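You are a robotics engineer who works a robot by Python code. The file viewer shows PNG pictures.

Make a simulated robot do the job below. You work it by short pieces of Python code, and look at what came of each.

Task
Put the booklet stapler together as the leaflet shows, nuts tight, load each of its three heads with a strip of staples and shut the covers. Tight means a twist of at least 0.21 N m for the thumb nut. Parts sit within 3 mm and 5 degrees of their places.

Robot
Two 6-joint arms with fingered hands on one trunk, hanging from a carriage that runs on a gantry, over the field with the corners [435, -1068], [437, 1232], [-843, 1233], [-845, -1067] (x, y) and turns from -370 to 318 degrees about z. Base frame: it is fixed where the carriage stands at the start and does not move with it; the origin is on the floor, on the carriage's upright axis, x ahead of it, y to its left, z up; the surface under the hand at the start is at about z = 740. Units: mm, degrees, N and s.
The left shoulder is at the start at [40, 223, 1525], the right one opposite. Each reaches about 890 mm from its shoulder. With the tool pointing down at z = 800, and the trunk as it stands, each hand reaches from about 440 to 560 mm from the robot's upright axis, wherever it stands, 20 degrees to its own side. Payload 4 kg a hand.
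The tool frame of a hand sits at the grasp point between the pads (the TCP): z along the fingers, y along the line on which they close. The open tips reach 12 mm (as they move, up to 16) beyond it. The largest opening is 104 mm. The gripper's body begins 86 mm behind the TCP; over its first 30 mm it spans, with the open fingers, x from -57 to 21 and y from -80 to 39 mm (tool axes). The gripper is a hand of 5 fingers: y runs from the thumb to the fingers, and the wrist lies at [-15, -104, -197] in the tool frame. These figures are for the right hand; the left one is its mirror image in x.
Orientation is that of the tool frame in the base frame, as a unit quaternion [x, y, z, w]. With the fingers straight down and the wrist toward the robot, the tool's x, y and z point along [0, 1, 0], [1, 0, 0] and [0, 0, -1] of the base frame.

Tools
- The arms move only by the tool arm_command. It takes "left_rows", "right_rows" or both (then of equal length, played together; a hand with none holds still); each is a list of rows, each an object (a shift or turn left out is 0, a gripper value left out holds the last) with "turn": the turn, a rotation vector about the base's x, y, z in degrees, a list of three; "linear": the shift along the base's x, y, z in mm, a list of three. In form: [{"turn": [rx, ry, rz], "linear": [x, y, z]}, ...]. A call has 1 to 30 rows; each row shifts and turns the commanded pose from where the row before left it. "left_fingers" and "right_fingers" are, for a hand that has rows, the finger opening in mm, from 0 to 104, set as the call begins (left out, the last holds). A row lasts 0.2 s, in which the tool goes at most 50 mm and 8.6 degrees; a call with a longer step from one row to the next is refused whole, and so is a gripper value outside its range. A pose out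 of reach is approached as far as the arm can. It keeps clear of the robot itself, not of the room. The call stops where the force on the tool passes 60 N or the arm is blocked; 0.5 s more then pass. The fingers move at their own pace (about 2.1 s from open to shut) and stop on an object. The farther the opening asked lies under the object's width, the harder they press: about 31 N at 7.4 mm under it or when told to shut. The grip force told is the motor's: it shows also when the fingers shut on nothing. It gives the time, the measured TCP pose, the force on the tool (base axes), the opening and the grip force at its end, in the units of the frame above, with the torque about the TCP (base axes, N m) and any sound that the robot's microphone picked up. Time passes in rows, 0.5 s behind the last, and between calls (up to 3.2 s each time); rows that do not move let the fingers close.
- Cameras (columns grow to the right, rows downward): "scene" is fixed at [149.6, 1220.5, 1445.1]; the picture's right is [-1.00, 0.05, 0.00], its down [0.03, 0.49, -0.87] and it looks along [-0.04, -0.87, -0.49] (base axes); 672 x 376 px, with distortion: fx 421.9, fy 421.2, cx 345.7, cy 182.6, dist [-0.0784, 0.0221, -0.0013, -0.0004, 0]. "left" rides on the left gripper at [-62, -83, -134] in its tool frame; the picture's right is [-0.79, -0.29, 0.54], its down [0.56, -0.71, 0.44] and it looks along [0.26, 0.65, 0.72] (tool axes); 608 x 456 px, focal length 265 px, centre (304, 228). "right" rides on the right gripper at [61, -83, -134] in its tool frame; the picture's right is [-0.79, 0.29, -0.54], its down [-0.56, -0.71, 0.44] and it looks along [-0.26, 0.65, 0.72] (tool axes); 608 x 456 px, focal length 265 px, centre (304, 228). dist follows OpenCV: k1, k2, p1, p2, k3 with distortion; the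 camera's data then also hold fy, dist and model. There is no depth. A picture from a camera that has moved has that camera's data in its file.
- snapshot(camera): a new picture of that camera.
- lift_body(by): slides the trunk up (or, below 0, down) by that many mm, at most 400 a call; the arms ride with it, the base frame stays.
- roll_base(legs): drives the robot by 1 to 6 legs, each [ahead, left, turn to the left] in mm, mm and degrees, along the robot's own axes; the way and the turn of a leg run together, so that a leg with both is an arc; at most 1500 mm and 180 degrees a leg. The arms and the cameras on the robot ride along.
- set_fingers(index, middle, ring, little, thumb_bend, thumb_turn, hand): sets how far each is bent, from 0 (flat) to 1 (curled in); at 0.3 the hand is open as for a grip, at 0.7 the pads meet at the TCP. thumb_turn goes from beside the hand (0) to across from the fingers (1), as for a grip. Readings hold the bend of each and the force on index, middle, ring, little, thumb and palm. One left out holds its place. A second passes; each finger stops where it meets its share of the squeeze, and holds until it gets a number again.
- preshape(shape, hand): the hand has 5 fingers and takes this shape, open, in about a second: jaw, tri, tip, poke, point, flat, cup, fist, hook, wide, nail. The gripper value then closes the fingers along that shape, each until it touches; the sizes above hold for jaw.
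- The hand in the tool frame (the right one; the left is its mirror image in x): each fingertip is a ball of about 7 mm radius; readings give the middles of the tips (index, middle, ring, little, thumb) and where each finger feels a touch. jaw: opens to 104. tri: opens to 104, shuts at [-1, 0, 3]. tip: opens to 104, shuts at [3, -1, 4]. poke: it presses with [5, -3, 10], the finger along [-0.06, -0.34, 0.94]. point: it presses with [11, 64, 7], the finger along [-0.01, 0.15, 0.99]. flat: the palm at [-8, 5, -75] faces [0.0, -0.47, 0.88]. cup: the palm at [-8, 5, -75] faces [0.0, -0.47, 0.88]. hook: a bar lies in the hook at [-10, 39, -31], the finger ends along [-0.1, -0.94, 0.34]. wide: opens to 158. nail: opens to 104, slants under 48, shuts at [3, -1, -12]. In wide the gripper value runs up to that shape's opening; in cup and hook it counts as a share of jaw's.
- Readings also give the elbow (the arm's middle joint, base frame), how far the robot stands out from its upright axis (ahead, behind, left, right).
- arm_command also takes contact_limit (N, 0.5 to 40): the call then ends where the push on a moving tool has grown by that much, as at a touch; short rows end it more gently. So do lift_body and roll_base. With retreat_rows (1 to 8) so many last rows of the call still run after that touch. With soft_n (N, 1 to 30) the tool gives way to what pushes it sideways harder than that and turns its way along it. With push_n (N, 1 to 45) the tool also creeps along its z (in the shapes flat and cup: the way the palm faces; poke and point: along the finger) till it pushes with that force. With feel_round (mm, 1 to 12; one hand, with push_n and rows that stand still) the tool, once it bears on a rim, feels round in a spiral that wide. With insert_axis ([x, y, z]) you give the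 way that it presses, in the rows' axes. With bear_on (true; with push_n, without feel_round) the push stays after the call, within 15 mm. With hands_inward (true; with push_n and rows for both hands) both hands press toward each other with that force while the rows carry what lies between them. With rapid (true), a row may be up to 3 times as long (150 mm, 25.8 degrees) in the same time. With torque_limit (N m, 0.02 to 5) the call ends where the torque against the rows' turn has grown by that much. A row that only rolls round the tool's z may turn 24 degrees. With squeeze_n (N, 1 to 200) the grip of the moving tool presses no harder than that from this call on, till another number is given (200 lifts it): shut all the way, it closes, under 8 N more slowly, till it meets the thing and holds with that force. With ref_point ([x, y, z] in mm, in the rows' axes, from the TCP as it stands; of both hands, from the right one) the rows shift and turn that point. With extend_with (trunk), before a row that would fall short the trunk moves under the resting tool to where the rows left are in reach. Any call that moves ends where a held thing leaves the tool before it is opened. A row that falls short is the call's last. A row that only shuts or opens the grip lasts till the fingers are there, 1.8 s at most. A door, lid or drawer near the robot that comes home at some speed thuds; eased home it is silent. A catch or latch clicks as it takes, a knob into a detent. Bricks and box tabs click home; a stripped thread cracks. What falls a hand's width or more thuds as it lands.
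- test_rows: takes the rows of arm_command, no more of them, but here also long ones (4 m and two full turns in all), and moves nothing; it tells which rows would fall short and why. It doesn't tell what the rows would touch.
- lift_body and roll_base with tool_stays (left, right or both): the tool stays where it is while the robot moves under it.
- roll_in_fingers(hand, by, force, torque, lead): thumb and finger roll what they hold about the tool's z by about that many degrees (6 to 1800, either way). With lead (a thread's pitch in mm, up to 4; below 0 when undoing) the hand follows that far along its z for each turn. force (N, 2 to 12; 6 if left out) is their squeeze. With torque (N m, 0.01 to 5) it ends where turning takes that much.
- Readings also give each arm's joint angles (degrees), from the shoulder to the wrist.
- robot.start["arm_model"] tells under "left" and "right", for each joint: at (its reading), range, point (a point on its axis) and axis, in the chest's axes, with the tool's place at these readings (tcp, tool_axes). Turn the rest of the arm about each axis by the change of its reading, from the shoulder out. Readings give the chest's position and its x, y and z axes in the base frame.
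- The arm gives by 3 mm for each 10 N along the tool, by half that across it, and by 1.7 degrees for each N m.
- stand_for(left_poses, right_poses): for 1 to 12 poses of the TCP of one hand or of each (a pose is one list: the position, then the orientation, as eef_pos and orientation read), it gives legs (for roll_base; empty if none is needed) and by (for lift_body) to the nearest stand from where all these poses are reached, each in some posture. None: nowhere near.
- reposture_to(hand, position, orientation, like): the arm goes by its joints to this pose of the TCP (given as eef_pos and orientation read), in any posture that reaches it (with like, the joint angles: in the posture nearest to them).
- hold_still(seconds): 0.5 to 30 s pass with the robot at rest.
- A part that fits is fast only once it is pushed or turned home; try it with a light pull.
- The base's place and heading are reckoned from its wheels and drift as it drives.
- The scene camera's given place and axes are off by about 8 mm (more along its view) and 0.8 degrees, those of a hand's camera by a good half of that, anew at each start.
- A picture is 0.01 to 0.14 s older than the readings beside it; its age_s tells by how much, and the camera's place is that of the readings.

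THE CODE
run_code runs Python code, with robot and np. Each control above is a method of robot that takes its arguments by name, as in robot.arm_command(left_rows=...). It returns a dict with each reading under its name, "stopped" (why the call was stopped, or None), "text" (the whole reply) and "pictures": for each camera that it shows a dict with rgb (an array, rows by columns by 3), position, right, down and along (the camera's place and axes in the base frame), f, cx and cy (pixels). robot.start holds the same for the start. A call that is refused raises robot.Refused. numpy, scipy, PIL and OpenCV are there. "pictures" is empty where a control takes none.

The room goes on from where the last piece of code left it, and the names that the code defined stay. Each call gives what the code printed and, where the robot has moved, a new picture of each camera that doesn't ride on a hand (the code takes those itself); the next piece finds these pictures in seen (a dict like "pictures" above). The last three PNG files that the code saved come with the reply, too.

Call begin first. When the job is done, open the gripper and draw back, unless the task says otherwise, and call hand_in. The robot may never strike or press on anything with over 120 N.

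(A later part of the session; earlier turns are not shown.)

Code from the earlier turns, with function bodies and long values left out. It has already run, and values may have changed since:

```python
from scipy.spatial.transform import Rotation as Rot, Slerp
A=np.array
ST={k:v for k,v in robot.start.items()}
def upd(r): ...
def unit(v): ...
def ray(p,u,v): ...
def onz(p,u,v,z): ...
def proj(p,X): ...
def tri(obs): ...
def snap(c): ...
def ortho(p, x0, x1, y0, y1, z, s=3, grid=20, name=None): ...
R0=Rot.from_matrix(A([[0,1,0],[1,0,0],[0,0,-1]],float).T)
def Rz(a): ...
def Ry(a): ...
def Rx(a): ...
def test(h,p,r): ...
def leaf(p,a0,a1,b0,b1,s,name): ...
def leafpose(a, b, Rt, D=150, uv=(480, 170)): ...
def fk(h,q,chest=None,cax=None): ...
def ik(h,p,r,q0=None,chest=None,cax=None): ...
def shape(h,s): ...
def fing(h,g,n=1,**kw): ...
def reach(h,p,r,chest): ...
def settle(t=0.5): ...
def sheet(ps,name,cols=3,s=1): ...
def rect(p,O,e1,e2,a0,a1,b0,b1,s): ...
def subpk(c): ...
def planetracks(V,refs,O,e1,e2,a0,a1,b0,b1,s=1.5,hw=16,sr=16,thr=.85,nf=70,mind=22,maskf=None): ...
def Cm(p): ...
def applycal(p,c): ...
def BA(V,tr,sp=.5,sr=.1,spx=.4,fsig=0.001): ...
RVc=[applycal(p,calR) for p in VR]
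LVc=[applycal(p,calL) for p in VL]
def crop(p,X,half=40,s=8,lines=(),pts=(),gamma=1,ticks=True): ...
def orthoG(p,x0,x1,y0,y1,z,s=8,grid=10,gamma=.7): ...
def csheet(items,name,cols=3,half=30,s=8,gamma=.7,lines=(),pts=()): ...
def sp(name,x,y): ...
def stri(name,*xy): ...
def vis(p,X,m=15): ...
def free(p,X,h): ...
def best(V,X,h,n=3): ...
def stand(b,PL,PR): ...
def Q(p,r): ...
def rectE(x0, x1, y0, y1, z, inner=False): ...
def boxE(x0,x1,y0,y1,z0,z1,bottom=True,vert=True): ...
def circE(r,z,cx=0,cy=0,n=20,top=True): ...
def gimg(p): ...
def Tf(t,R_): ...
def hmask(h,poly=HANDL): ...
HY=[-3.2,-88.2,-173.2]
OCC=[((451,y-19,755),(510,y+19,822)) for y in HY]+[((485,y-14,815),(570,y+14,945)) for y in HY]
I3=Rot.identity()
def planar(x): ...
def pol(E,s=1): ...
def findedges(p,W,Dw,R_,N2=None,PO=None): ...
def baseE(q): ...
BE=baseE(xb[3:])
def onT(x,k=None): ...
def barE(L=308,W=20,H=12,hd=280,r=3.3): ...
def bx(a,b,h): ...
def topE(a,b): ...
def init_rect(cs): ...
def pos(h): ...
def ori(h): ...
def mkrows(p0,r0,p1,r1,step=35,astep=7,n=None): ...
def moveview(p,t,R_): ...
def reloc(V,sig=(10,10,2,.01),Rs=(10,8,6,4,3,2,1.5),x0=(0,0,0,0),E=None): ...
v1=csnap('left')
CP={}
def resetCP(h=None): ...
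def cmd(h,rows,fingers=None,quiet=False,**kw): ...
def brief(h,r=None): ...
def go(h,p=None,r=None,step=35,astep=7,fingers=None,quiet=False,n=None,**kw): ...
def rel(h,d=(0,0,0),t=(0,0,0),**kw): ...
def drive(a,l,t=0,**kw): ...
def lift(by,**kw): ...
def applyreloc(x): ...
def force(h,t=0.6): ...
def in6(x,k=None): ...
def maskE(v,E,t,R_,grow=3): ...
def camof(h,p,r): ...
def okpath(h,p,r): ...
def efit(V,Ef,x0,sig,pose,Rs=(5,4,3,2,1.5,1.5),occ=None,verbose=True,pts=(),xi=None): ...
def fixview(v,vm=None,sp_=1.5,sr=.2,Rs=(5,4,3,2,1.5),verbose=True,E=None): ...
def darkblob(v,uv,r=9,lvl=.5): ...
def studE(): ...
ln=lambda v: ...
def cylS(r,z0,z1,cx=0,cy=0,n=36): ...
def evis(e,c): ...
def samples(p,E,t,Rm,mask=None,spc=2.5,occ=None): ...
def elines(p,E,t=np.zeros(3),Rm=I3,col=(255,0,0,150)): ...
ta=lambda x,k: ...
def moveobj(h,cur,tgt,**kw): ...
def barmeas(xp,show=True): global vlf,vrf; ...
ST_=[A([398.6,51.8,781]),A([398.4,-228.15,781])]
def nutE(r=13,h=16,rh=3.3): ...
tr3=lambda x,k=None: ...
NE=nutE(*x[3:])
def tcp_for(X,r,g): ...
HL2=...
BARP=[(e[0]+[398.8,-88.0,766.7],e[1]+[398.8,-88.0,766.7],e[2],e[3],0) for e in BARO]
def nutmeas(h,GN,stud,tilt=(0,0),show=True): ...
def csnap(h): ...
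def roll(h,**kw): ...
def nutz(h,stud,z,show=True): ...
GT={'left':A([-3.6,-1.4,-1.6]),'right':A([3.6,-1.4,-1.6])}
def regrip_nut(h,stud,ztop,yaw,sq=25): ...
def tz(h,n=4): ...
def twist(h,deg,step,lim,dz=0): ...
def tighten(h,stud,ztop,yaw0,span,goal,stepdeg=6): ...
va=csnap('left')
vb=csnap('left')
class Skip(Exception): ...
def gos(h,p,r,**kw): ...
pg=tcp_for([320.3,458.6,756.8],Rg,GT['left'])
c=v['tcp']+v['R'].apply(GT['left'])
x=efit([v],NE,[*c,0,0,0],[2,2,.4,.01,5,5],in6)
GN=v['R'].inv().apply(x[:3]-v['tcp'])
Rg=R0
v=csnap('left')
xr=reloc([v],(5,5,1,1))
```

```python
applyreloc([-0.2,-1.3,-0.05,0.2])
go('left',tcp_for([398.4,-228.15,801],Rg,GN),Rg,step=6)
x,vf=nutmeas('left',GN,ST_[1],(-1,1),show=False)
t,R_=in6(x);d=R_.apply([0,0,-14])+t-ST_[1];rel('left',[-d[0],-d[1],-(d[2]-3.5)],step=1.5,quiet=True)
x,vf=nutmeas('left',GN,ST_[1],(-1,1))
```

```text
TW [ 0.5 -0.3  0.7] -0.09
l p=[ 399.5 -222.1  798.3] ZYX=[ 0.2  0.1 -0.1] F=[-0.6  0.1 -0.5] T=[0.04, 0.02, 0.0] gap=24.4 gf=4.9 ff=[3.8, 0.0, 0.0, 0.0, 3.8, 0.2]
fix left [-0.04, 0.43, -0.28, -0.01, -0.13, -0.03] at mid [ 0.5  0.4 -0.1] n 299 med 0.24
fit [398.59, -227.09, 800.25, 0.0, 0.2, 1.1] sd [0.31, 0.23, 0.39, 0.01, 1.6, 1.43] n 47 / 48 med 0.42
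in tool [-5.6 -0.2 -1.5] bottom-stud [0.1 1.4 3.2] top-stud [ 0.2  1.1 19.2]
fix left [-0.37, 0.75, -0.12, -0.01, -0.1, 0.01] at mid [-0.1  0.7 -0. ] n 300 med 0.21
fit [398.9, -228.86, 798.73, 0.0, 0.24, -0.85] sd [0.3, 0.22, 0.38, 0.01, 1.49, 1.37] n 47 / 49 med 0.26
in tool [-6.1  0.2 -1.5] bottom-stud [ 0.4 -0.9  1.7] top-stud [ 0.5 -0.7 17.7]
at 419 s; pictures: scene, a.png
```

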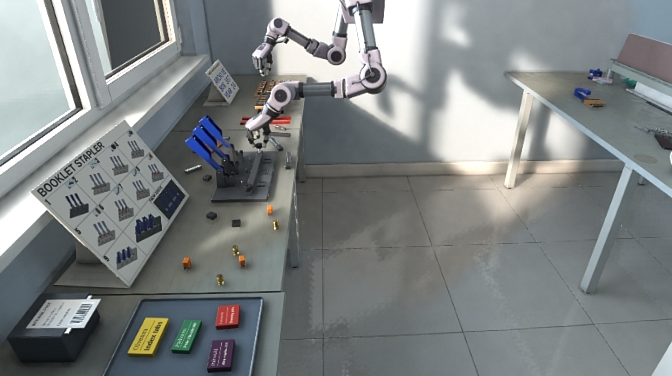

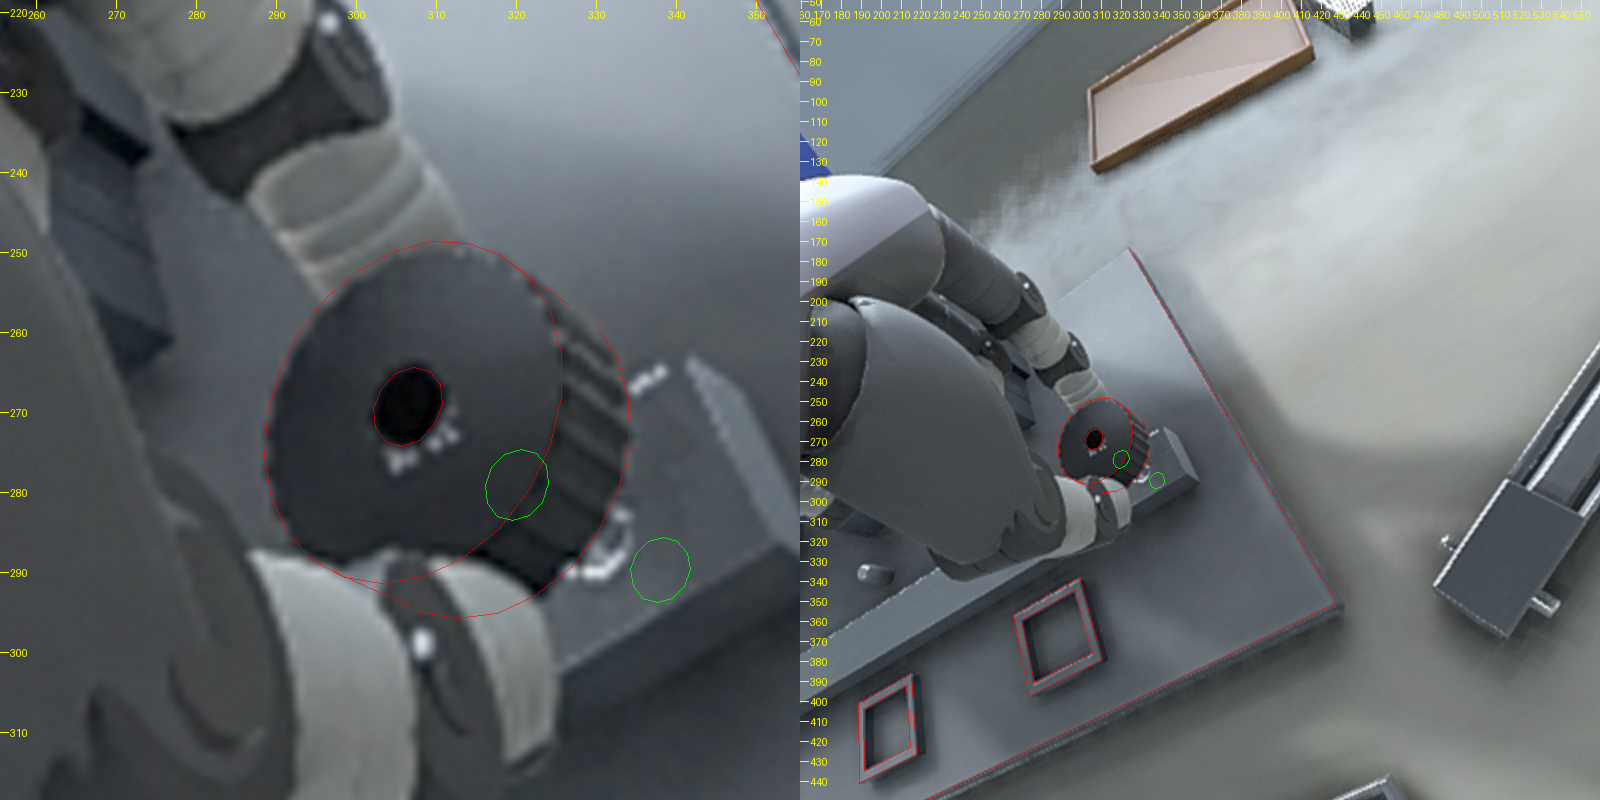

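```python
GN=A([-6.1,.2,-1.5])
rel('left',[-0.6,0.7,0],quiet=True)
r=rel('left',[0,0,-16],step=1,contact_limit=2.5)
x,vf=nutmeas('left',GN,ST_[1]);print(force('left'))
```

```text
l p=[ 398.5 -222.2  783.3] ZYX=[ 0.3 -0.1  0.1] F=[0.2 0.3 1.5] T=[0.0, -0.04, 0.02] gap=20.7 gf=6.3 ff=[5.6, 0.1, 0.0, 0.0, 4.9, 0.0] STOP:stopped in row 16 (left hand): the force on the tool changed by as much as was asked; the commanded pose now lies on the row's line, as far along as t
fix left [-0.49, -0.39, -0.93, -0.07, -0.05, 0.05] at mid [-0.5 -0.5 -1.1] n 291 med 0.24
fit [399.36, -227.37, 785.47, 0.0, 0.31, -0.89] sd [0.3, 0.22, 0.38, 0.01, 1.43, 1.34] n 47 / 49 med 0.22
in tool [-6.   0.5 -1.4] bottom-stud [  0.9   0.5 -11.5] top-stud [1.  0.8 4.5]
(array([0.3, 0.5, 0.7]), array([-0.,  0.,  0.]))
at 424 s; pictures: scene, a.png
```

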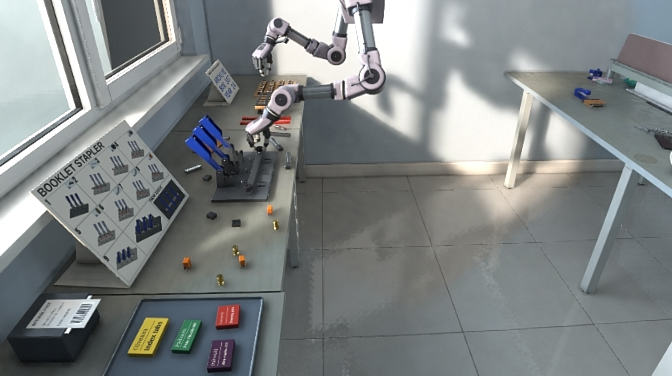

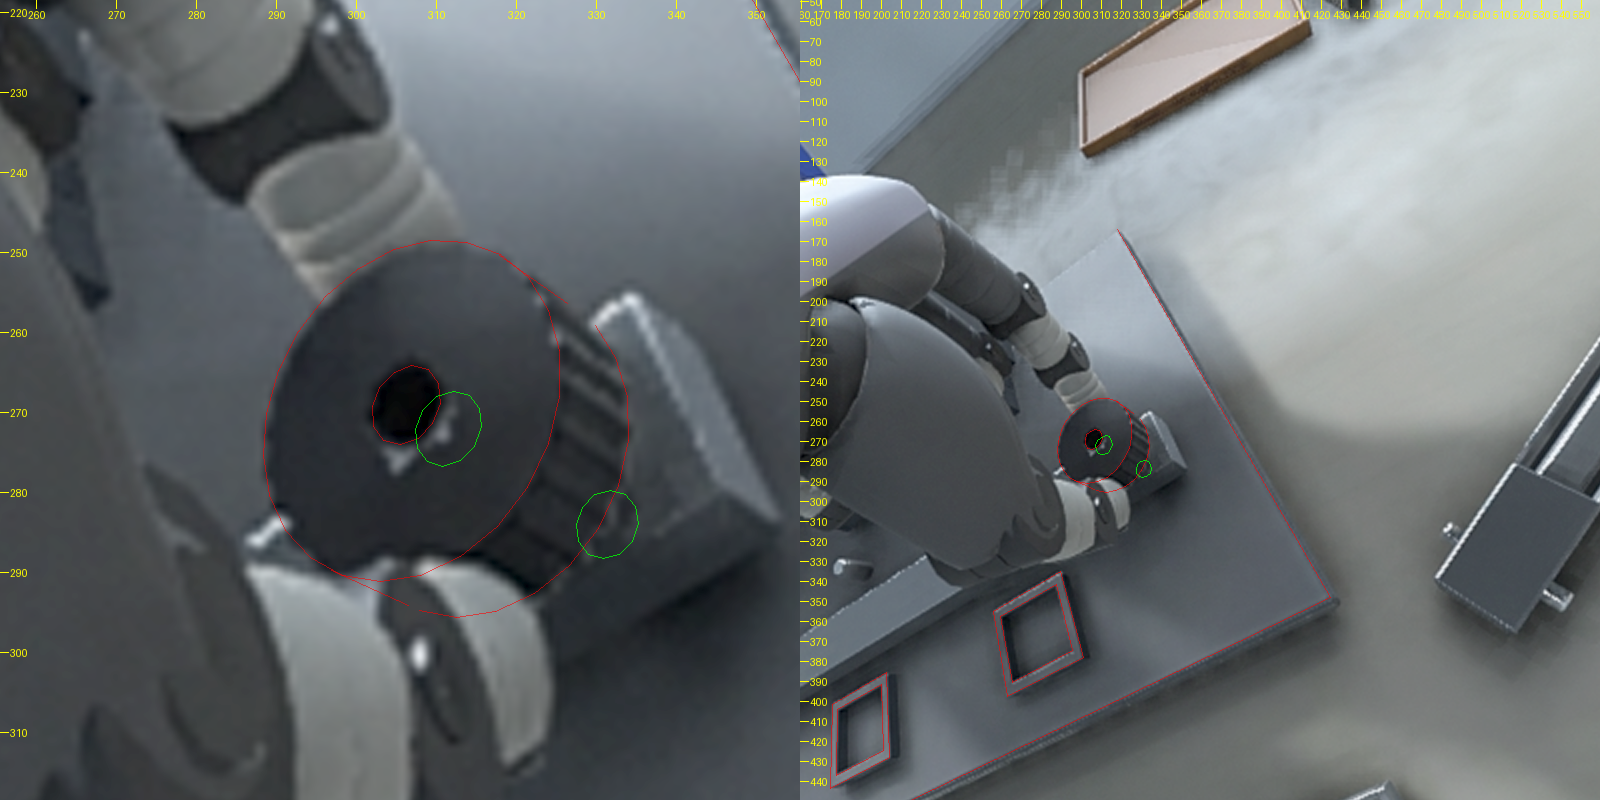

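```python
fing('left',34,3)
rel('left',[0.8,-2.6,1.2])
fing('left',0,6,squeeze_n=10)
r=roll('left',by=1080,lead=1.0,torque=0.08);print(r['fingers rolled'],r['strokes'],r['stopped'])
x=nutz('left',ST_[1],784)
```

```text
l p=[ 398.3 -222.3  782.9] ZYX=[0.2 0.1 0.1] F=[-0.3 -0.2 -0.7] T=[0.0, 0.03, -0.04] gap=34.1 gf=0.1 ff=[0.0, 0.1, 0.0, 0.1, 0.0, 0.0]
l p=[ 399.7 -225.8  785.2] ZYX=[ 0.2  0.1 -0.1] F=[ 0.   0.  -0.1] T=[0.01, 0.01, 0.01] gap=34.1 gf=0.1 ff=[0.0, 0.0, 0.0, 0.0, 0.1, 0.1]
l p=[ 399.4 -225.9  784.9] ZYX=[ 0.3  0.1 -0.1] F=[-1.  -1.5  0.1] T=[0.0, -0.01, 0.04] gap=23.5 gf=9.8 ff=[9.2, 0.1, 0.0, 0.0, 9.8, 0.0]
l p=[ 396.4 -227.1  785. ] ZYX=[-100.2   -0.4    0.7] F=[-0.5  0.1  0. ] T=[0.01, 0.01, -0.01] gap=31.3 gf=0.0 ff=[0.1, 0.0, 0.1, 0.0, 0.1, 0.1]
1000.0 7 None
fix left [-0.83, 0.83, -0.13, -0.12, 0.04, -0.0] at mid [-0.9  0.5 -0.3] n 160 med 0.24
fit [398.51, -228.13, 783.63, 0.0, 0.04, 0.29] sd [0.19, 0.28, 0.47, 0.01, 0.92, 0.92] n 37 / 39 med 0.23
at 496 s; pictures: scene, a.png
```

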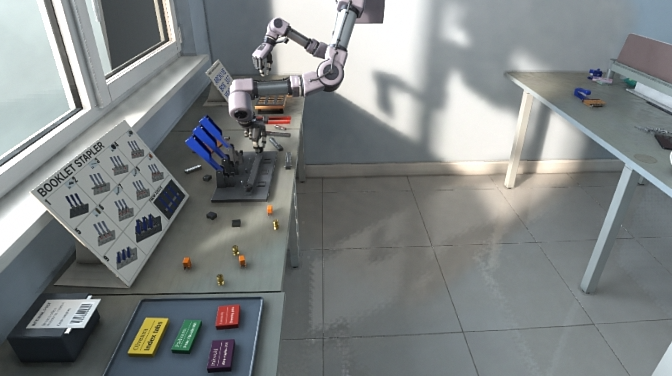

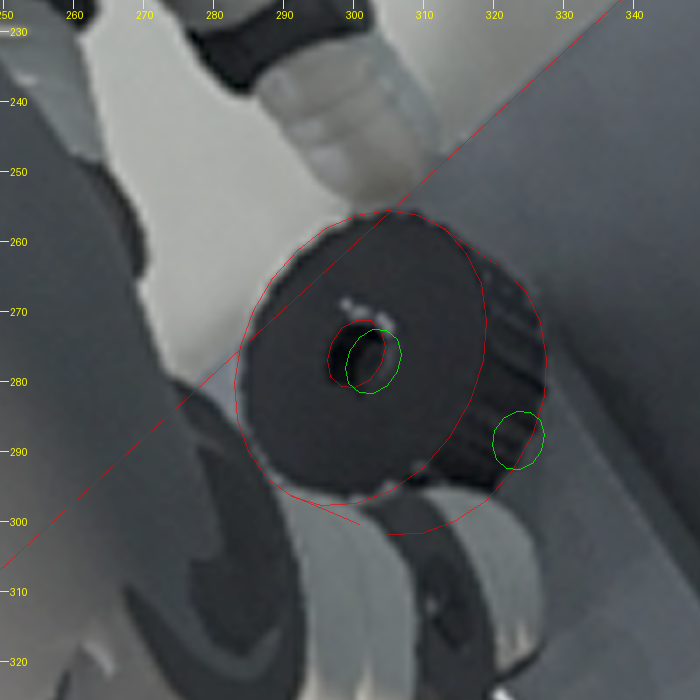

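```python
for k in range(6):
    regrip_nut('left',ST_[1],783.3,15);fing('left',0,4,quiet=True)
    r=twist('left',-100,4,0.13,-.28);t=tz('left',6)[0];print('stroke',k,round(t,3))
    if t>0.075 or r['stopped']: break
```

```text
fit [398.38, -228.0, 784.5, -0.0, 0.12, -0.24] sd [0.24, 0.24, 0.48, 0.01, 0.96, 0.91] n 39 / 39 med 0.33
centre err [-0.6  0.4  1.5]
l p=[ 398.2 -225.   782.7] ZYX=[15.  -0.1  0.1] F=[ 1.1 -1.4  0.2] T=[-0.01, 0.01, -0.03] gap=19.8 gf=24.3 ff=[23.3, 0.0, 0.0, 0.0, 23.0, 0.1]
l p=[ 399.8 -227.9  782.3] ZYX=[-85.2  -0.1   0.2] F=[0.  3.  0.3] T=[0.02, 0.0, 0.02] gap=18.4 gf=24.8 ff=[21.1, 0.0, 0.0, 0.0, 24.2, 0.0]
stroke 0 -0.013
fit [398.35, -228.0, 783.94, 0.0, 0.25, -0.41] sd [0.24, 0.25, 0.47, 0.01, 0.95, 0.92] n 37 / 42 med 0.56
centre err [-1.4  1.  -0.4]
l p=[ 398.4 -225.3  781.5] ZYX=[15.  -0.   0.2] F=[ 1.1 -2.4 -0.2] T=[0.01, -0.04, -0.01] gap=17.1 gf=24.8 ff=[24.3, 0.1, 0.0, 0.0, 22.8, 0.1]
l p=[ 401.2 -227.6  781. ] ZYX=[-85.   -0.3   0.1] F=[-0.7  0.3 -0.7] T=[-0.01, -0.01, -0.02] gap=17.5 gf=25.0 ff=[24.5, 0.0, 0.0, 0.0, 24.7, 0.1]
stroke 1 0.019
fit [398.38, -228.04, 783.83, -0.0, 0.18, -0.05] sd [0.24, 0.25, 0.5, 0.01, 0.97, 0.93] n 35 / 39 med 0.55
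centre err [0.4 1.4 0.1]
l p=[ 399.8 -223.2  782.9] ZYX=[15.2  0.2  0.3] F=[ 1.1 -0.7  0.3] T=[-0.01, 0.0, 0.01] gap=22.5 gf=11.6 ff=[10.6, 0.1, 0.1, 0.0, 10.1, 0.0]
l p=[ 401.3 -228.6  780.7] ZYX=[-84.8  -0.1   0.3] F=[-3.  -1.8  1. ] T=[-0.07, 0.0, 0.03] gap=19.1 gf=25.2 ff=[24.8, 0.0, 0.0, 0.0, 22.9, 0.0]
stroke 2 0.034
fit [398.37, -227.99, 783.41, 0.0, 0.31, -0.31] sd [0.25, 0.25, 0.48, 0.01, 0.96, 0.91] n 38 / 43 med 0.5
centre err [-0.8  0.5  0.3]
l p=[ 397.2 -225.1  780.2] ZYX=[14.9  0.  -0.3] F=[-2.5 -1.5  0.1] T=[0.01, 0.0, -0.04] gap=20.7 gf=25.0 ff=[21.2, 0.0, 0.1, 0.0, 22.3, 0.1]
l p=[ 401.2 -227.3  780.5] ZYX=[-85.4   0.1   0. ] F=[-1.3  3.3 -0.6] T=[0.03, -0.02, 0.03] gap=20.6 gf=25.1 ff=[20.8, 0.1, 0.0, 0.1, 22.8, 0.0]
stroke 3 -0.022
fit [398.28, -227.9, 783.43, -0.0, 0.25, -0.52] sd [0.25, 0.25, 0.48, 0.01, 0.95, 0.91] n 38 / 44 med 0.61
centre err [ 0.  -1.1 -0.1]
l p=[ 397.6 -226.5  781.9] ZYX=[15.2 -0.1 -0.1] F=[-0.8 -2.7  0. ] T=[0.03, 0.01, 0.0] gap=19.9 gf=25.1 ff=[21.7, 0.0, 0.0, 0.0, 23.0, 0.0]
l p=[ 401.1 -228.9  781.1] ZYX=[-84.6  -0.2   0.1] F=[-2.7  1.6 -0.2] T=[-0.01, 0.0, 0.09] gap=19.4 gf=25.0 ff=[20.9, 0.0, 0.1, 0.0, 22.4, 0.0]
stroke 4 0.106
at 596 s; pictures: scene
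```

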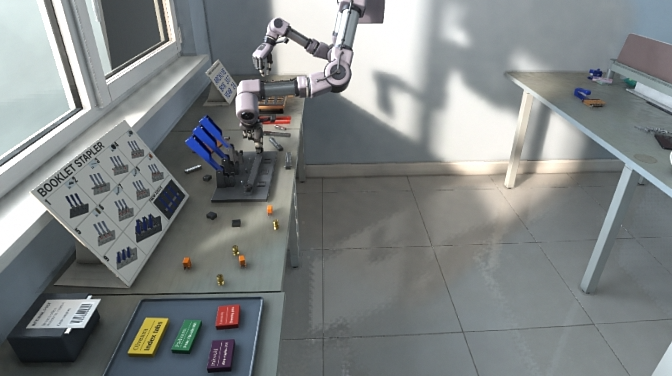

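```python
log=tighten('left',ST_[1],782.8,15,100,0.285)
```

```text
fit [398.36, -227.98, 783.08, -0.0, 0.33, -0.32] sd [0.24, 0.25, 0.47, 0.01, 0.94, 0.92] n 36 / 44 med 0.53
centre err [-0.3  0.4 -0.2]
l p=[ 398.7 -225.   779.8] ZYX=[14.8 -0.   0.3] F=[ 1.3 -1.7  1.4] T=[-0.03, -0.01, 0.01] gap=22.4 gf=11.4 ff=[10.3, 0.0, 0.1, 0.0, 9.6, 0.0]
start torque -0.052
[(6, 0.011), (12, 0.124), (18, 0.121), (24, 0.139), (30, 0.168), (36, 0.175), (39.0, 0.178), (42.0, 0.2), (45.0, 0.174), (48.0, 0.192), (51.0, 0.194), (54.0, 0.223), (57.0, 0.214), (60.0, 0.213), (63.0, 0.228), (66.0, 0.261), (69.0, 0.247), (72.0, 0.274), (75.0, 0.267), (78.0, 0.269), (81.0, 0.297), ('confirm', 0.29)]
l p=[ 400.3 -228.   782.1] ZYX=[-65.4  -0.    0.2] F=[ 0.  0. -1.] T=[-0.02, -0.05, 0.31] gap=18.1 gf=25.3 ff=[23.4, 0.0, 0.0, 0.1, 23.4, 0.0]
at 666 s; pictures: scene
```

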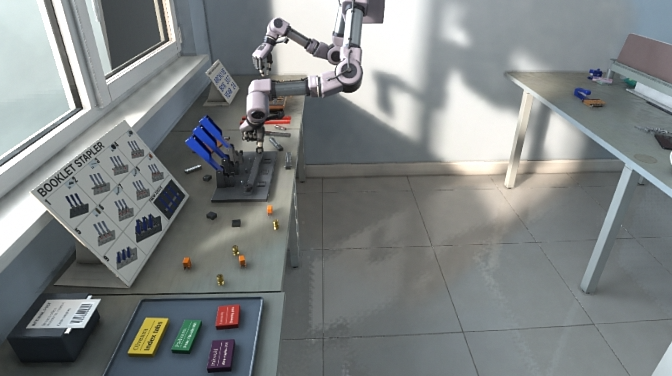

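```python
fing('left',40,4);print('unloaded',round(tz('left',6)[0],3))
rel('left',[0,0,30],step=6)
gos('left',[380,-200,850],Rz(-20)*R0)
drive(0,280)
it=[]
for V,h in((RVc,'right'),(LVc[:13]+[v1],'left')):
    for k,p in enumerate(V):
        if free(p,A((553,-70,755)),h): it.append((np.linalg.norm(p['position']-(553,-70,755)),p,h,k))
it.sort(key=lambda a:a[0]);print([(round(a[0]),a[2],a[3]) for a in it])
csheet([(RVc[9],(553,-70,750)),(RVc[12],(553,-70,750)),(LVc[1],(553,-70,750)),(LVc[2],(553,-70,750)),(v1,(553,-70,750)),(vf if False else RVc[8],(620,-130,750))],'b.png',3,25,10)
```

```text
l p=[ 400.6 -227.8  782.6] ZYX=[-66.3  -0.    0.2] F=[ 0.9 -0.1 -0.2] T=[0.0, -0.01, -0.01] gap=41.6 gf=0.1 ff=[0.0, 0.1, 0.0, 0.2, 0.0, 0.0]
unloaded -0.006
l p=[ 401.6 -227.9  812. ] ZYX=[-66.3  -0.    0.2] F=[-0.4 -0.2 -0.4] T=[-0.04, 0.04, 0.04] gap=41.6 gf=0.1 ff=[0.0, 0.1, 0.1, 0.1, 0.0, 0.1]
l p=[ 380.3 -199.3  850.3] ZYX=[-20.7   0.2  -0. ] F=[-0.1 -0.6  0.7] T=[0.02, 0.01, 0.03] gap=41.6 gf=0.1 ff=[0.0, 0.1, 0.1, 0.0, 0.0, 0.0]
base [-3.0, -371.0, -0.5] [-1.0, -369.5, 1325.5] None L [381.6  74.2 849.3] R [ 441.5 -567.6  901.3]
[(378, 'left', 13), (432, 'right', 8), (435, 'right', 10), (444, 'right', 9), (478, 'left', 11), (498, 'left', 1), (503, 'left', 2), (527, 'right', 7), (616, 'right', 12), (696, 'right', 4)]
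at 677 s; pictures: scene, b.png
```

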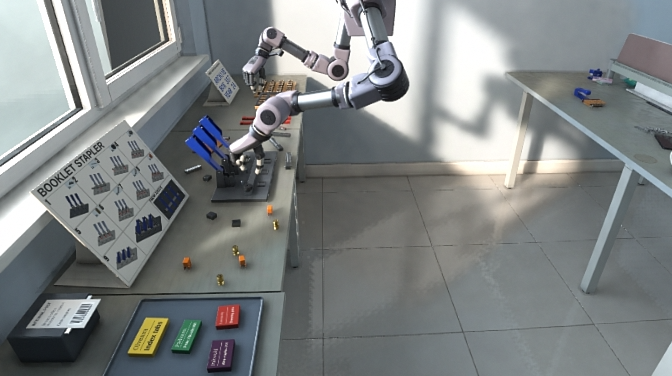

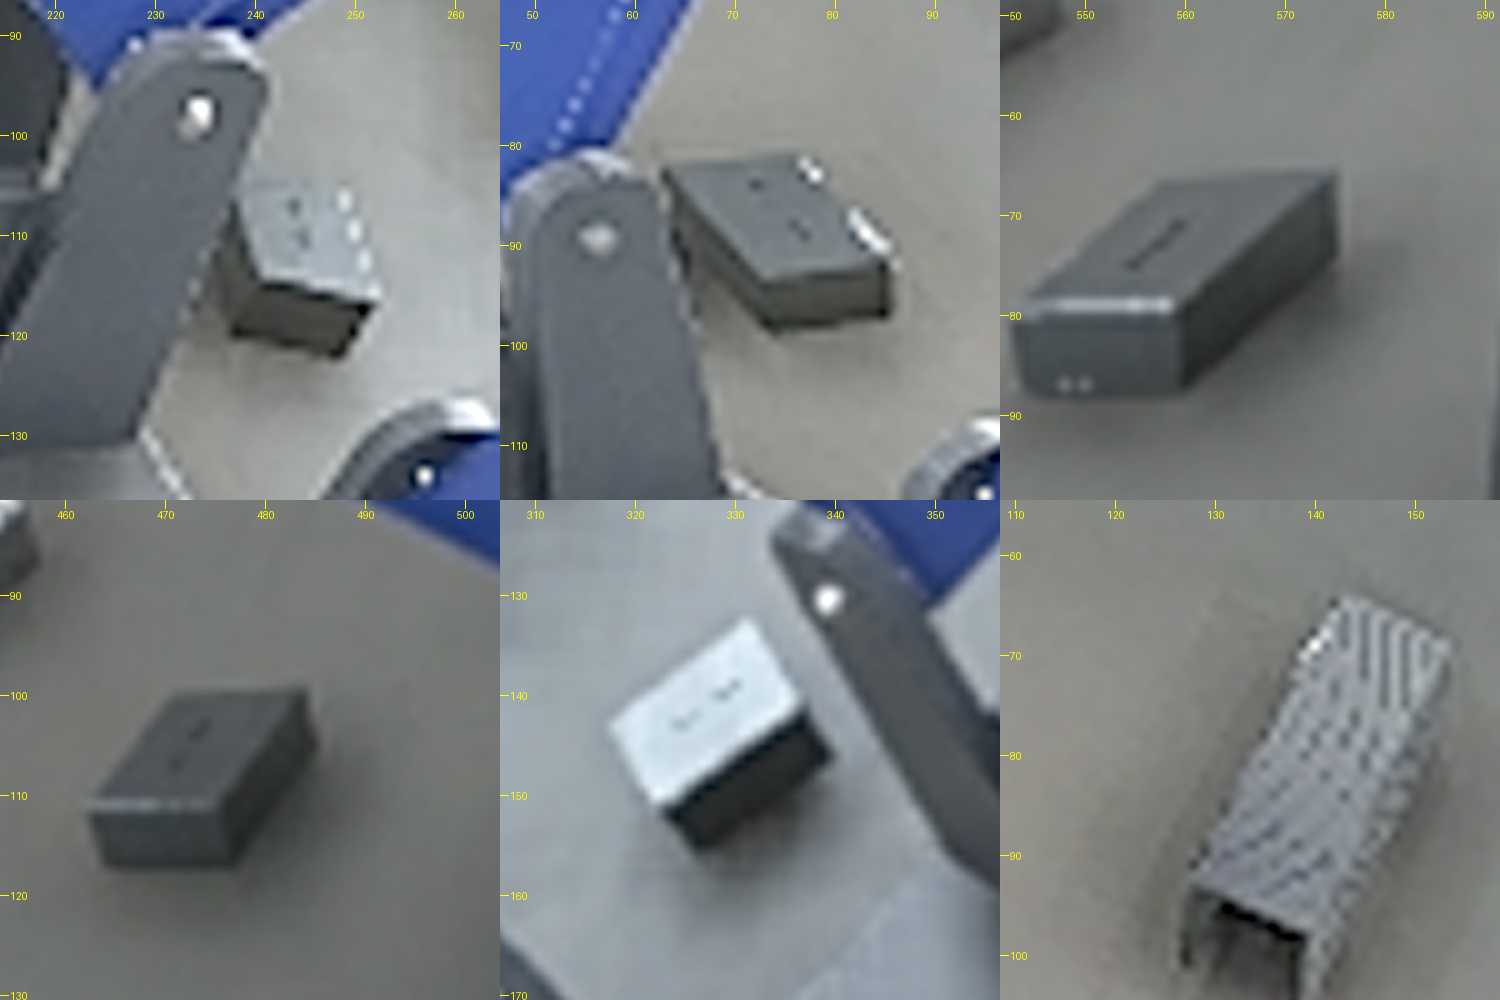

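```python
c=[stri('b.png',(808,700),(262,278),(762,280),(1338,170)),stri('b.png',(665,805),(662,165),(1180,303)),stri('b.png',(607,725),(805,152),(1010,300)),stri('b.png',(745,617),(380,297),(893,262),(1172,180))]
a3=init_rect(c);print(np.round(a3,1))
def YAW(h): return (CP[h][1]*R0.inv()).as_euler('ZYX',degrees=True)[0]
HL3=A([[0,160],[170,135],[225,130],[265,165],[305,210],[314,236],[312,252],[296,258],[280,250],[270,258],[276,276],[292,286],[310,286],[326,296],[332,316],[305,340],[245,356],[150,345],[0,456]])
def look(h,p,r,poly=HL3,**kw):
    gos(h,p,r,quiet=True,**kw);settle();v=csnap(h);v['mask']=hmask(h,poly);return v
gos('left',[400,150,850],Rz(0)*R0)
Rg=Rz(16)*R0
va=look('left',[400,235,805],Rg)
vb=look('left',[412,212,785],Rg)
x=efit([va,vb,LVc[12],LVc[10],LVc[0]],lambda x:bx(x[4],x[5],x[6]),[412.1,208.7,756,5,23.5,19.5,10],[3,3,2,3,2,2,3],onT,Rs=(5,4,3,2,1.5))
AE=bx(*x[4:])
for v in(va,vb): xx=efit([v],AE,x[:4],[3,3,.3,3],onT)
sheet([crop(v,x[:3],40,7,elines(v,AE,*onT(x)),gamma=.7) for v in(va,vb,LVc[10])],'a.png',3)
```

```text
[547.4 -77.9 754.4] [1.  0.3 1.2 0.7]
[554.6 -55.8 754.9] [0.8 0.9 0.8]
[573.7 -61.6 755.3] [0.6 0.8 0.6]
[565.7 -83.4 755.1] [1.5 0.2 1.  0.7]
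[560.3 -69.7 754.9  70.9  23.3  19.6]
l p=[400.  151.4 849.5] ZYX=[ 0.2 -0.2 -0.1] F=[ 0.5  1.1 -0.4] T=[0.01, 0.02, -0.01] gap=41.6 gf=0.0 ff=[0.1, 0.0, 0.1, 0.1, 0.1, 0.0]
fit [411.66, 208.97, 754.05, 4.14, 23.23, 20.15, 8.75] sd [0.12, 0.1, 0.39, 0.71, 0.22, 0.27, 0.87] n 182 / 251 med 0.31
fit [411.16, 209.19, 754.05, 4.83] sd [0.26, 0.23, 0.3, 1.25] n 50 / 57 med 0.46
fit [411.43, 208.83, 754.08, 4.69] sd [0.24, 0.25, 0.3, 1.22] n 36 / 48 med 0.24
at 681 s; pictures: scene, a.png
```

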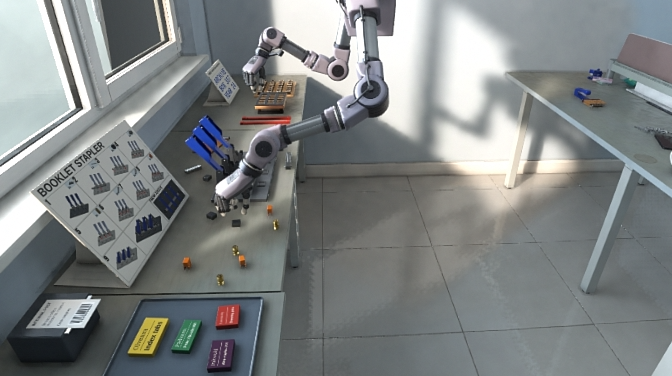

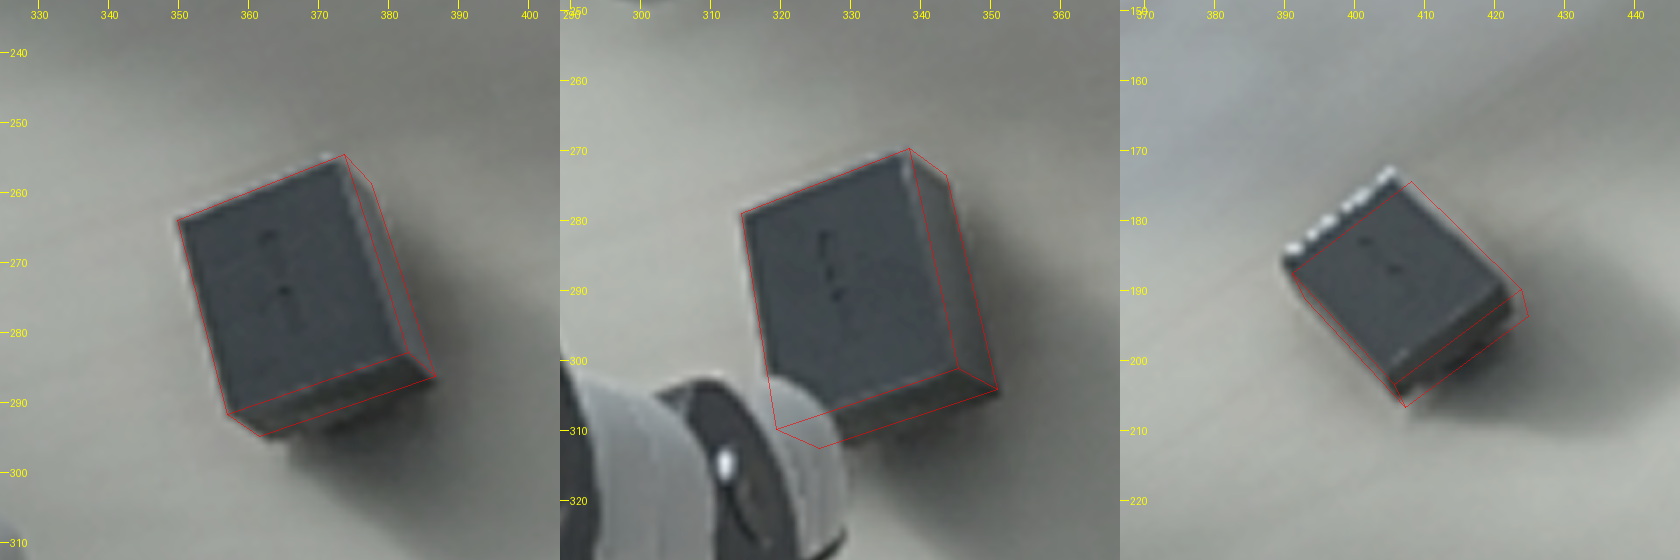

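```python
AE=bx(23.8,19.8,10)
GM={'left':A([-3.5,-1.3,3.3]),'right':A([3.5,-1.3,3.3])}   # midpoint of the two tips
def pinch(h,c,Rg,sq,depth_up=14,G=None,wait=8):
    pg=tcp_for(c,Rg,GM[h] if G is None else G)
    gos(h,pg+[0,0,depth_up],Rg,step=12,quiet=True)
    r=go(h,pg,Rg,step=3,contact_limit=3,quiet=True)
    if r['stopped']: brief(h,r);raise Skip('touched on the way down')
    fing(h,0,wait,squeeze_n=sq,quiet=True);fing(h,0,4)
def toolrel(v,t,R_): return v['R'].inv().apply(t-v['tcp']),v['R'].inv()*R_
def fromtool(v,g): return v['tcp']+v['R'].apply(g[0]),v['R']*g[1]
def x6(t,R_): return A([*t,*R_.as_euler('ZYX',degrees=True)])
def inhand(h,E,g,poly=HL2,sig=(2,2,.5,4,4,4),name='a.png',half=45,s=8):
    settle();v=csnap(h);v['mask']=hmask(h,poly)
    x=efit([v],E,x6(*fromtool(v,g)),sig,in6,Rs=(5,4,3,2,1.5));g2=toolrel(v,*in6(x))
    print('in tool',g2[0])
    if name: crop(v,x[:3],half,s,elines(v,E,*in6(x)),gamma=.7).save(name)
    return g2,v
xs=[efit([v],AE,[411.3,209,755,4.7],[3,3,.1,3],onT) for v in(va,vb)];xa=np.mean(xs,0)
Rg=Rz(xa[3]+11)*R0
pinch('left',xa[:3]-[0,0,3.5],Rg,9)
g=(ori('left').inv().apply(xa[:3]-CP['left'][0]),ori('left').inv()*Rz(xa[3]))
rel('left',[0,0,25],step=5)
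g,v=inhand('left',AE,g)
```

```text
fit [410.88, 209.08, 754.99, 5.37] sd [0.19, 0.2, 0.1, 1.15] n 51 / 58 med 0.24
fit [411.04, 208.77, 755.0, 5.86] sd [0.21, 0.22, 0.1, 1.22] n 43 / 49 med 0.31
l p=[411.6 212.8 754.3] ZYX=[16.5  0.  -0.2] F=[-0.1 -0.6 -0.1] T=[0.0, 0.04, 0.02] gap=19.3 gf=9.0 ff=[8.4, 0.0, 0.0, 0.0, 8.5, 0.0]
l p=[410.8 211.9 779.1] ZYX=[16.5  0.  -0.2] F=[ 0.   0.2 -0.8] T=[0.03, -0.01, 0.0] gap=19.0 gf=8.9 ff=[8.4, 0.0, 0.1, 0.0, 8.4, 0.0]
fit [410.61, 207.33, 779.72, 4.97, 0.46, -4.84] sd [0.42, 0.29, 0.48, 1.36, 2.16, 1.3] n 38 / 41 med 0.23
in tool [-3.4 -2.3 -0.3]
at 689 s; pictures: scene, a.png
```

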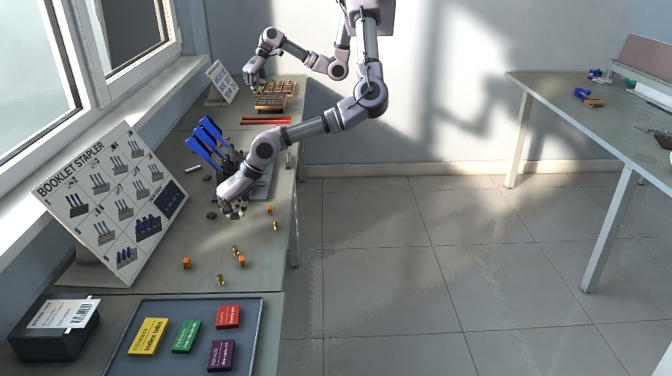

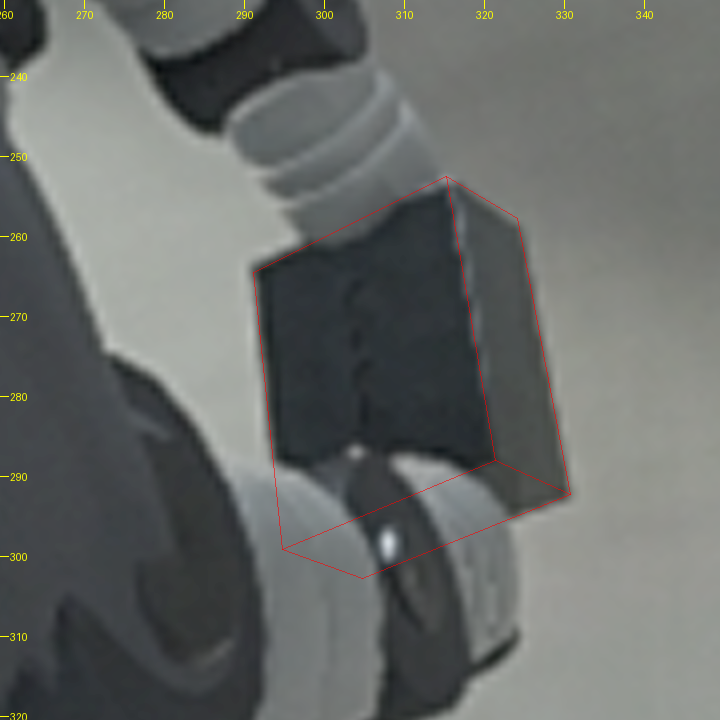

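```python
def objto(h,g,t,R_,**kw):
    Rt=R_*g[1].inv();return gos(h,A(t,float)-Rt.apply(g[0]),Rt,**kw)
def meas(h,E,g,tgt,poly=HL2,sig=(2,2,.3,3,2,2),name='a.png',EB=None,extra=(),half=50,s=8,Rs=(3,2,1.5),grow=3):
    settle();v=csnap(h);v['mask']=hmask(h,poly);t,R_=fromtool(v,g)
    vf=fixview(v,maskE(v,E,t,R_,grow),Rs=(4,3,2,1.5),E=EB)
    x=efit([vf],E,x6(*fromtool(vf,g)),sig,in6,Rs=Rs);t,R_=in6(x);g2=toolrel(vf,t,R_)
    print('  in tool',g2[0],' err',np.round(t-tgt[0],2).tolist(),np.round((R_*tgt[1].inv()).as_euler('ZYX',degrees=True),1))
    ln=elines(vf,E,t,R_)+elines(vf,BE if EB is None else EB,col=(0,255,255,120))+[l for e in extra for l in elines(vf,e,col=(0,255,0,150))]
    if name: sheet([crop(vf,t,half,s,ln,gamma=.7),crop(vf,(360,250),half*s//2,2,ln,gamma=.7)],name,2)
    return (t,R_),g2,vf
g=(g[0],Rot.from_euler('ZYX',[0,0,0])*g[1])
gl=(g[0],v['R'].inv()*Rz(5.2)*Rx(-2))
gos('left',[380,130,830],Rz(-30)*R0,step=25)
PX=365.7
tg=(A([PX,HY[1],769]),Rz(-90))
objto('left',gl,tg[0]+[0,0,40],tg[1],step=25)
objto('left',gl,tg[0]+[0,0,12],tg[1],step=6)
cur,g2,vf=meas('left',AE,gl,tg)
```

```text
l p=[380.3 128.  829.4] ZYX=[-29.9  -0.1   0.5] F=[ 0.   0.1 -1. ] T=[0.0, 0.02, -0.02] gap=19.0 gf=8.7 ff=[8.1, 0.0, 0.0, 0.0, 8.1, 0.0]
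l p=[369.1 -88.5 807.6] ZYX=[-78.6  -0.5   1.8] F=[ 0.7  0.6 -0.2] T=[0.0, 0.0, -0.03] gap=19.0 gf=9.4 ff=[8.1, 0.0, 0.1, 0.0, 8.2, 0.0]
l p=[369.8 -88.9 781. ] ZYX=[-78.7  -0.1   1.8] F=[-0.2  0.9 -0.4] T=[0.02, 0.02, 0.04] gap=19.9 gf=8.8 ff=[8.5, 0.1, 0.1, 0.0, 8.5, 0.0]
fix left [-0.45, 1.22, -1.31, -0.18, 0.0, -0.03] at mid [-0.5  0.7 -1.1] n 242 med 0.23
fit [366.5, -87.36, 782.51, -91.76, 1.22, -0.37] sd [0.22, 0.46, 0.29, 1.45, 1.81, 1.3] n 42 / 46 med 0.23
  in tool [-3.3 -2.8 -0.2]  err [0.8, 0.84, 13.51] [-1.8  0.4  1.2]
at 695 s; pictures: scene, a.png
```

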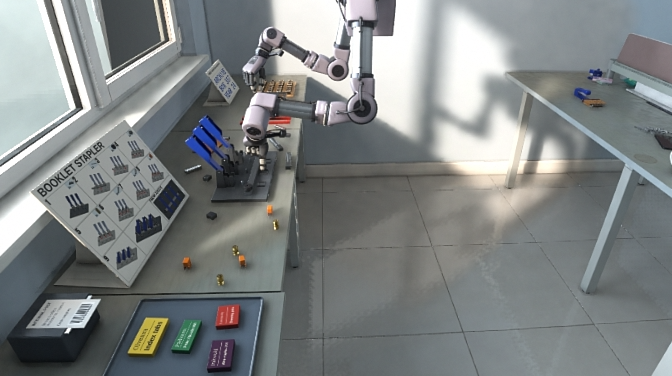

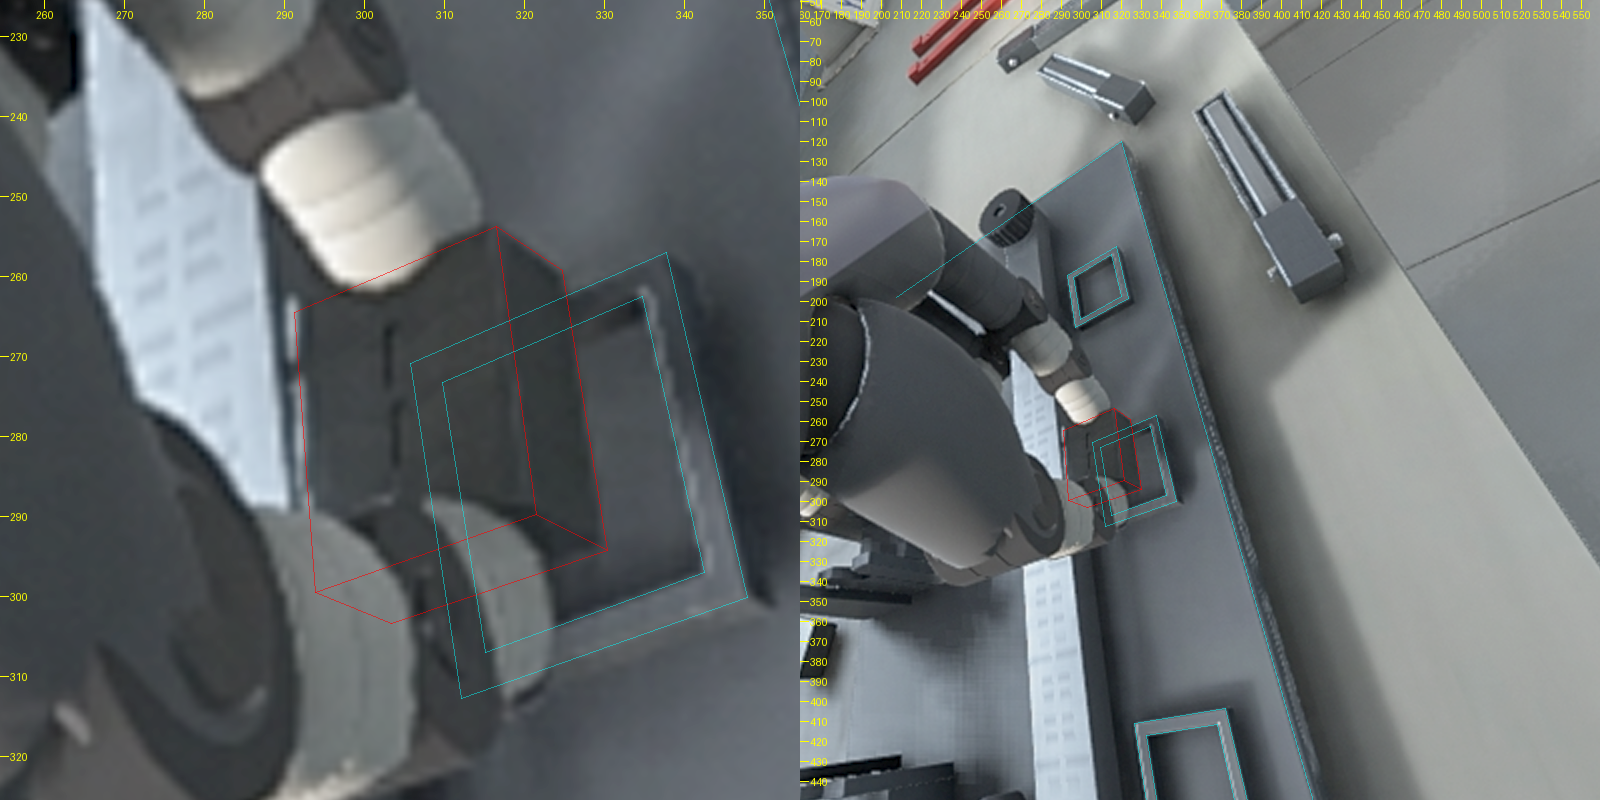

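```python
PKE=[BE[8*i:8*i+8] for i in range(3)]
vm=maskE(vf,AE,*cur,2)
for E in PKE+[BE[24:25],BE[25:26],BARP]:
    try: efit([vm],E,[0,0],[2,2],lambda x,k:(A([x[0],x[1],0]),I3),Rs=(3,2,1.5),occ=OCC[:6])
    except Exception as e: print(e)
sheet([crop(vf,(PX,y,760),28,10,elines(vf,BE,col=(0,255,255,120)),gamma=.5) for y in HY],'a.png',3)
```

```text
fit [-0.03, -0.01] sd [0.08, 0.08] n 89 / 89 med 0.01
fit [-0.05, 0.08] sd [0.15, 0.21] n 40 / 44 med 0.21
fit [-0.08, 0.23] sd [0.21, 0.25] n 51 / 56 med 0.24
fit [0.19, -0.0] sd [0.12, 2.0] n 45 / 45 med 0.24
fit [-0.0, -0.62] sd [2.0, 0.44] n 20 / 24 med 0.03
fit [0.54, -0.12] sd [0.17, 1.26] n 29 / 34 med 0.28
at 695 s; pictures: a.png
```

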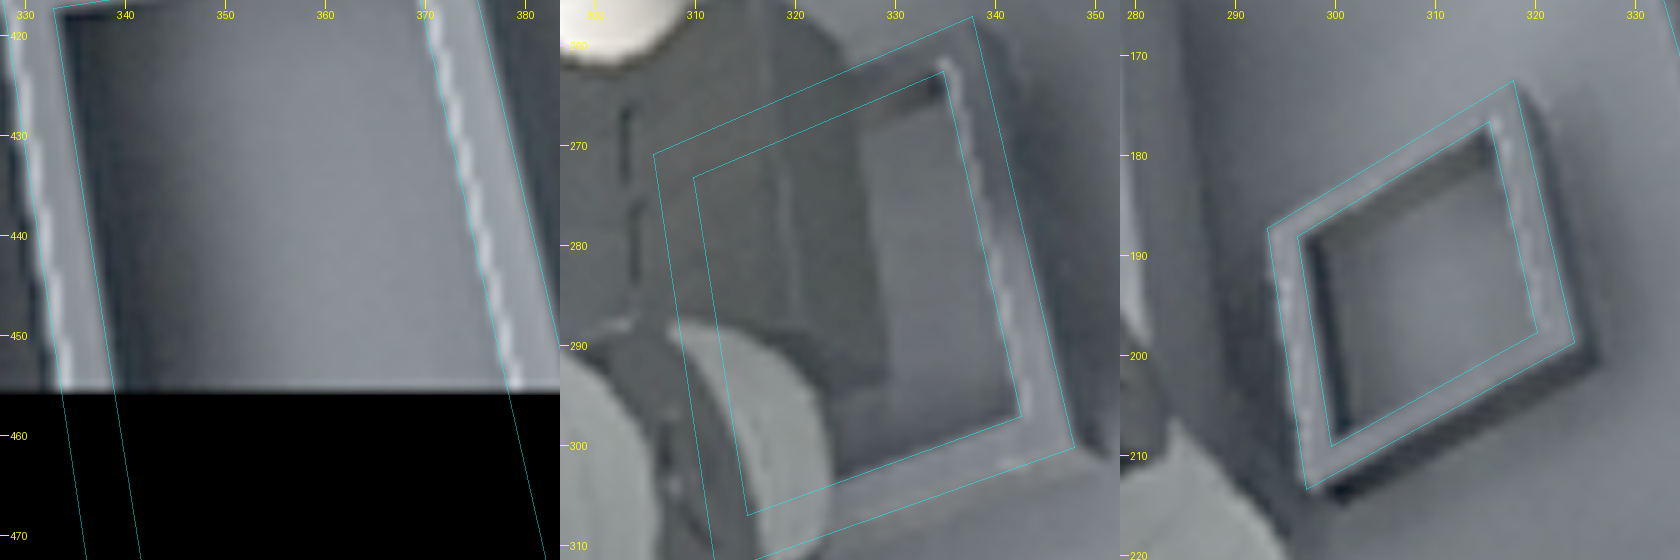

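```python
def servo(h,E,g,tg,dz,n=2,gain=.8,rot=(1,0,0),tol=.3,**kw):
    for i in range(n):
        cur,g2,vf=meas(h,E,g,tg,**kw)
        e=cur[0]-tg[0]-[0,0,dz];ea=(cur[1]*tg[1].inv()).as_euler('ZYX',degrees=True)*A(rot)
        if np.abs(e[:2]).max()<tol and np.abs(ea).max()<1 and abs(e[2])<1: break
        moveobj(h,cur,(cur[0]-e*[gain,gain,1],Rot.from_euler('ZYX',-ea*.7,degrees=True)*cur[1]),step=2,astep=1.5,quiet=True)
    return cur,g2,vf
gl=(g2[0],gl[1])
cur,g2,vf=servo('left',AE,gl,tg,7.5,n=3,name=None)
r=rel('left',[0,0,-12],step=1,contact_limit=3)
cur,g2,vf=meas('left',AE,gl,tg);print(force('left'),ST['left_finger forces'])
```

```text
fix left [-0.45, 1.2, -1.3, -0.17, -0.0, -0.02] at mid [-0.5  0.7 -1.1] n 239 med 0.24
fit [366.51, -87.71, 782.42, -91.67, 0.97, -0.4] sd [0.22, 0.43, 0.29, 1.33, 1.77, 1.27] n 39 / 44 med 0.22
  in tool [-3.4 -2.4 -0.2]  err [0.81, 0.49, 13.42] [-1.7  0.4  1. ]
fix left [-0.8, 0.89, -0.85, -0.18, 0.01, -0.01] at mid [-0.9  0.4 -0.7] n 229 med 0.25
fit [366.23, -87.94, 776.87, -90.62, 1.09, -0.66] sd [0.21, 0.48, 0.29, 1.45, 1.83, 1.16] n 40 / 46 med 0.23
  in tool [-3.3 -3.1 -0.2]  err [0.53, 0.26, 7.87] [-0.6  0.7  1.1]
fix left [-0.04, -0.0, -1.04, -0.22, -0.01, 0.01] at mid [-0.  -0.5 -0.8] n 223 med 0.25
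fit [365.25, -87.93, 776.54, -90.03, 1.04, -0.75] sd [0.21, 0.47, 0.29, 1.42, 1.82, 1.15] n 40 / 46 med 0.21
  in tool [-3.3 -3.1 -0.2]  err [-0.45, 0.27, 7.54] [-0.   0.7  1. ]
l p=[369.5 -89.6 773. ] ZYX=[-76.9  -0.2   1.8] F=[-0.2  0.6  1. ] T=[0.01, -0.01, 0.01] gap=19.9 gf=9.1 ff=[8.4, 0.0, 0.1, 0.1, 8.8, 0.0] STOP:stopped in row 5 (left hand): the force on the tool changed by as much as was asked; the commanded pose now lies on the row's line, as far along as th
fix left [0.24, 1.44, -1.31, -0.14, -0.02, 0.0] at mid [ 0.3  1.1 -1.1] n 222 med 0.25
fit [366.26, -89.26, 774.46, -89.16, 0.74, -0.64] sd [0.23, 0.37, 0.3, 1.18, 1.55, 1.32] n 41 / 44 med 0.27
  in tool [-3.2 -2.5 -0.3]  err [0.56, -1.06, 5.46] [0.8 0.6 0.7]
(array([0.2, 0.6, 1.1]), array([-0.,  0., -0.])) [8.4, 0.0, 0.0, 0.1, 8.8, 0.0]
at 701 s; pictures: scene, a.png
```

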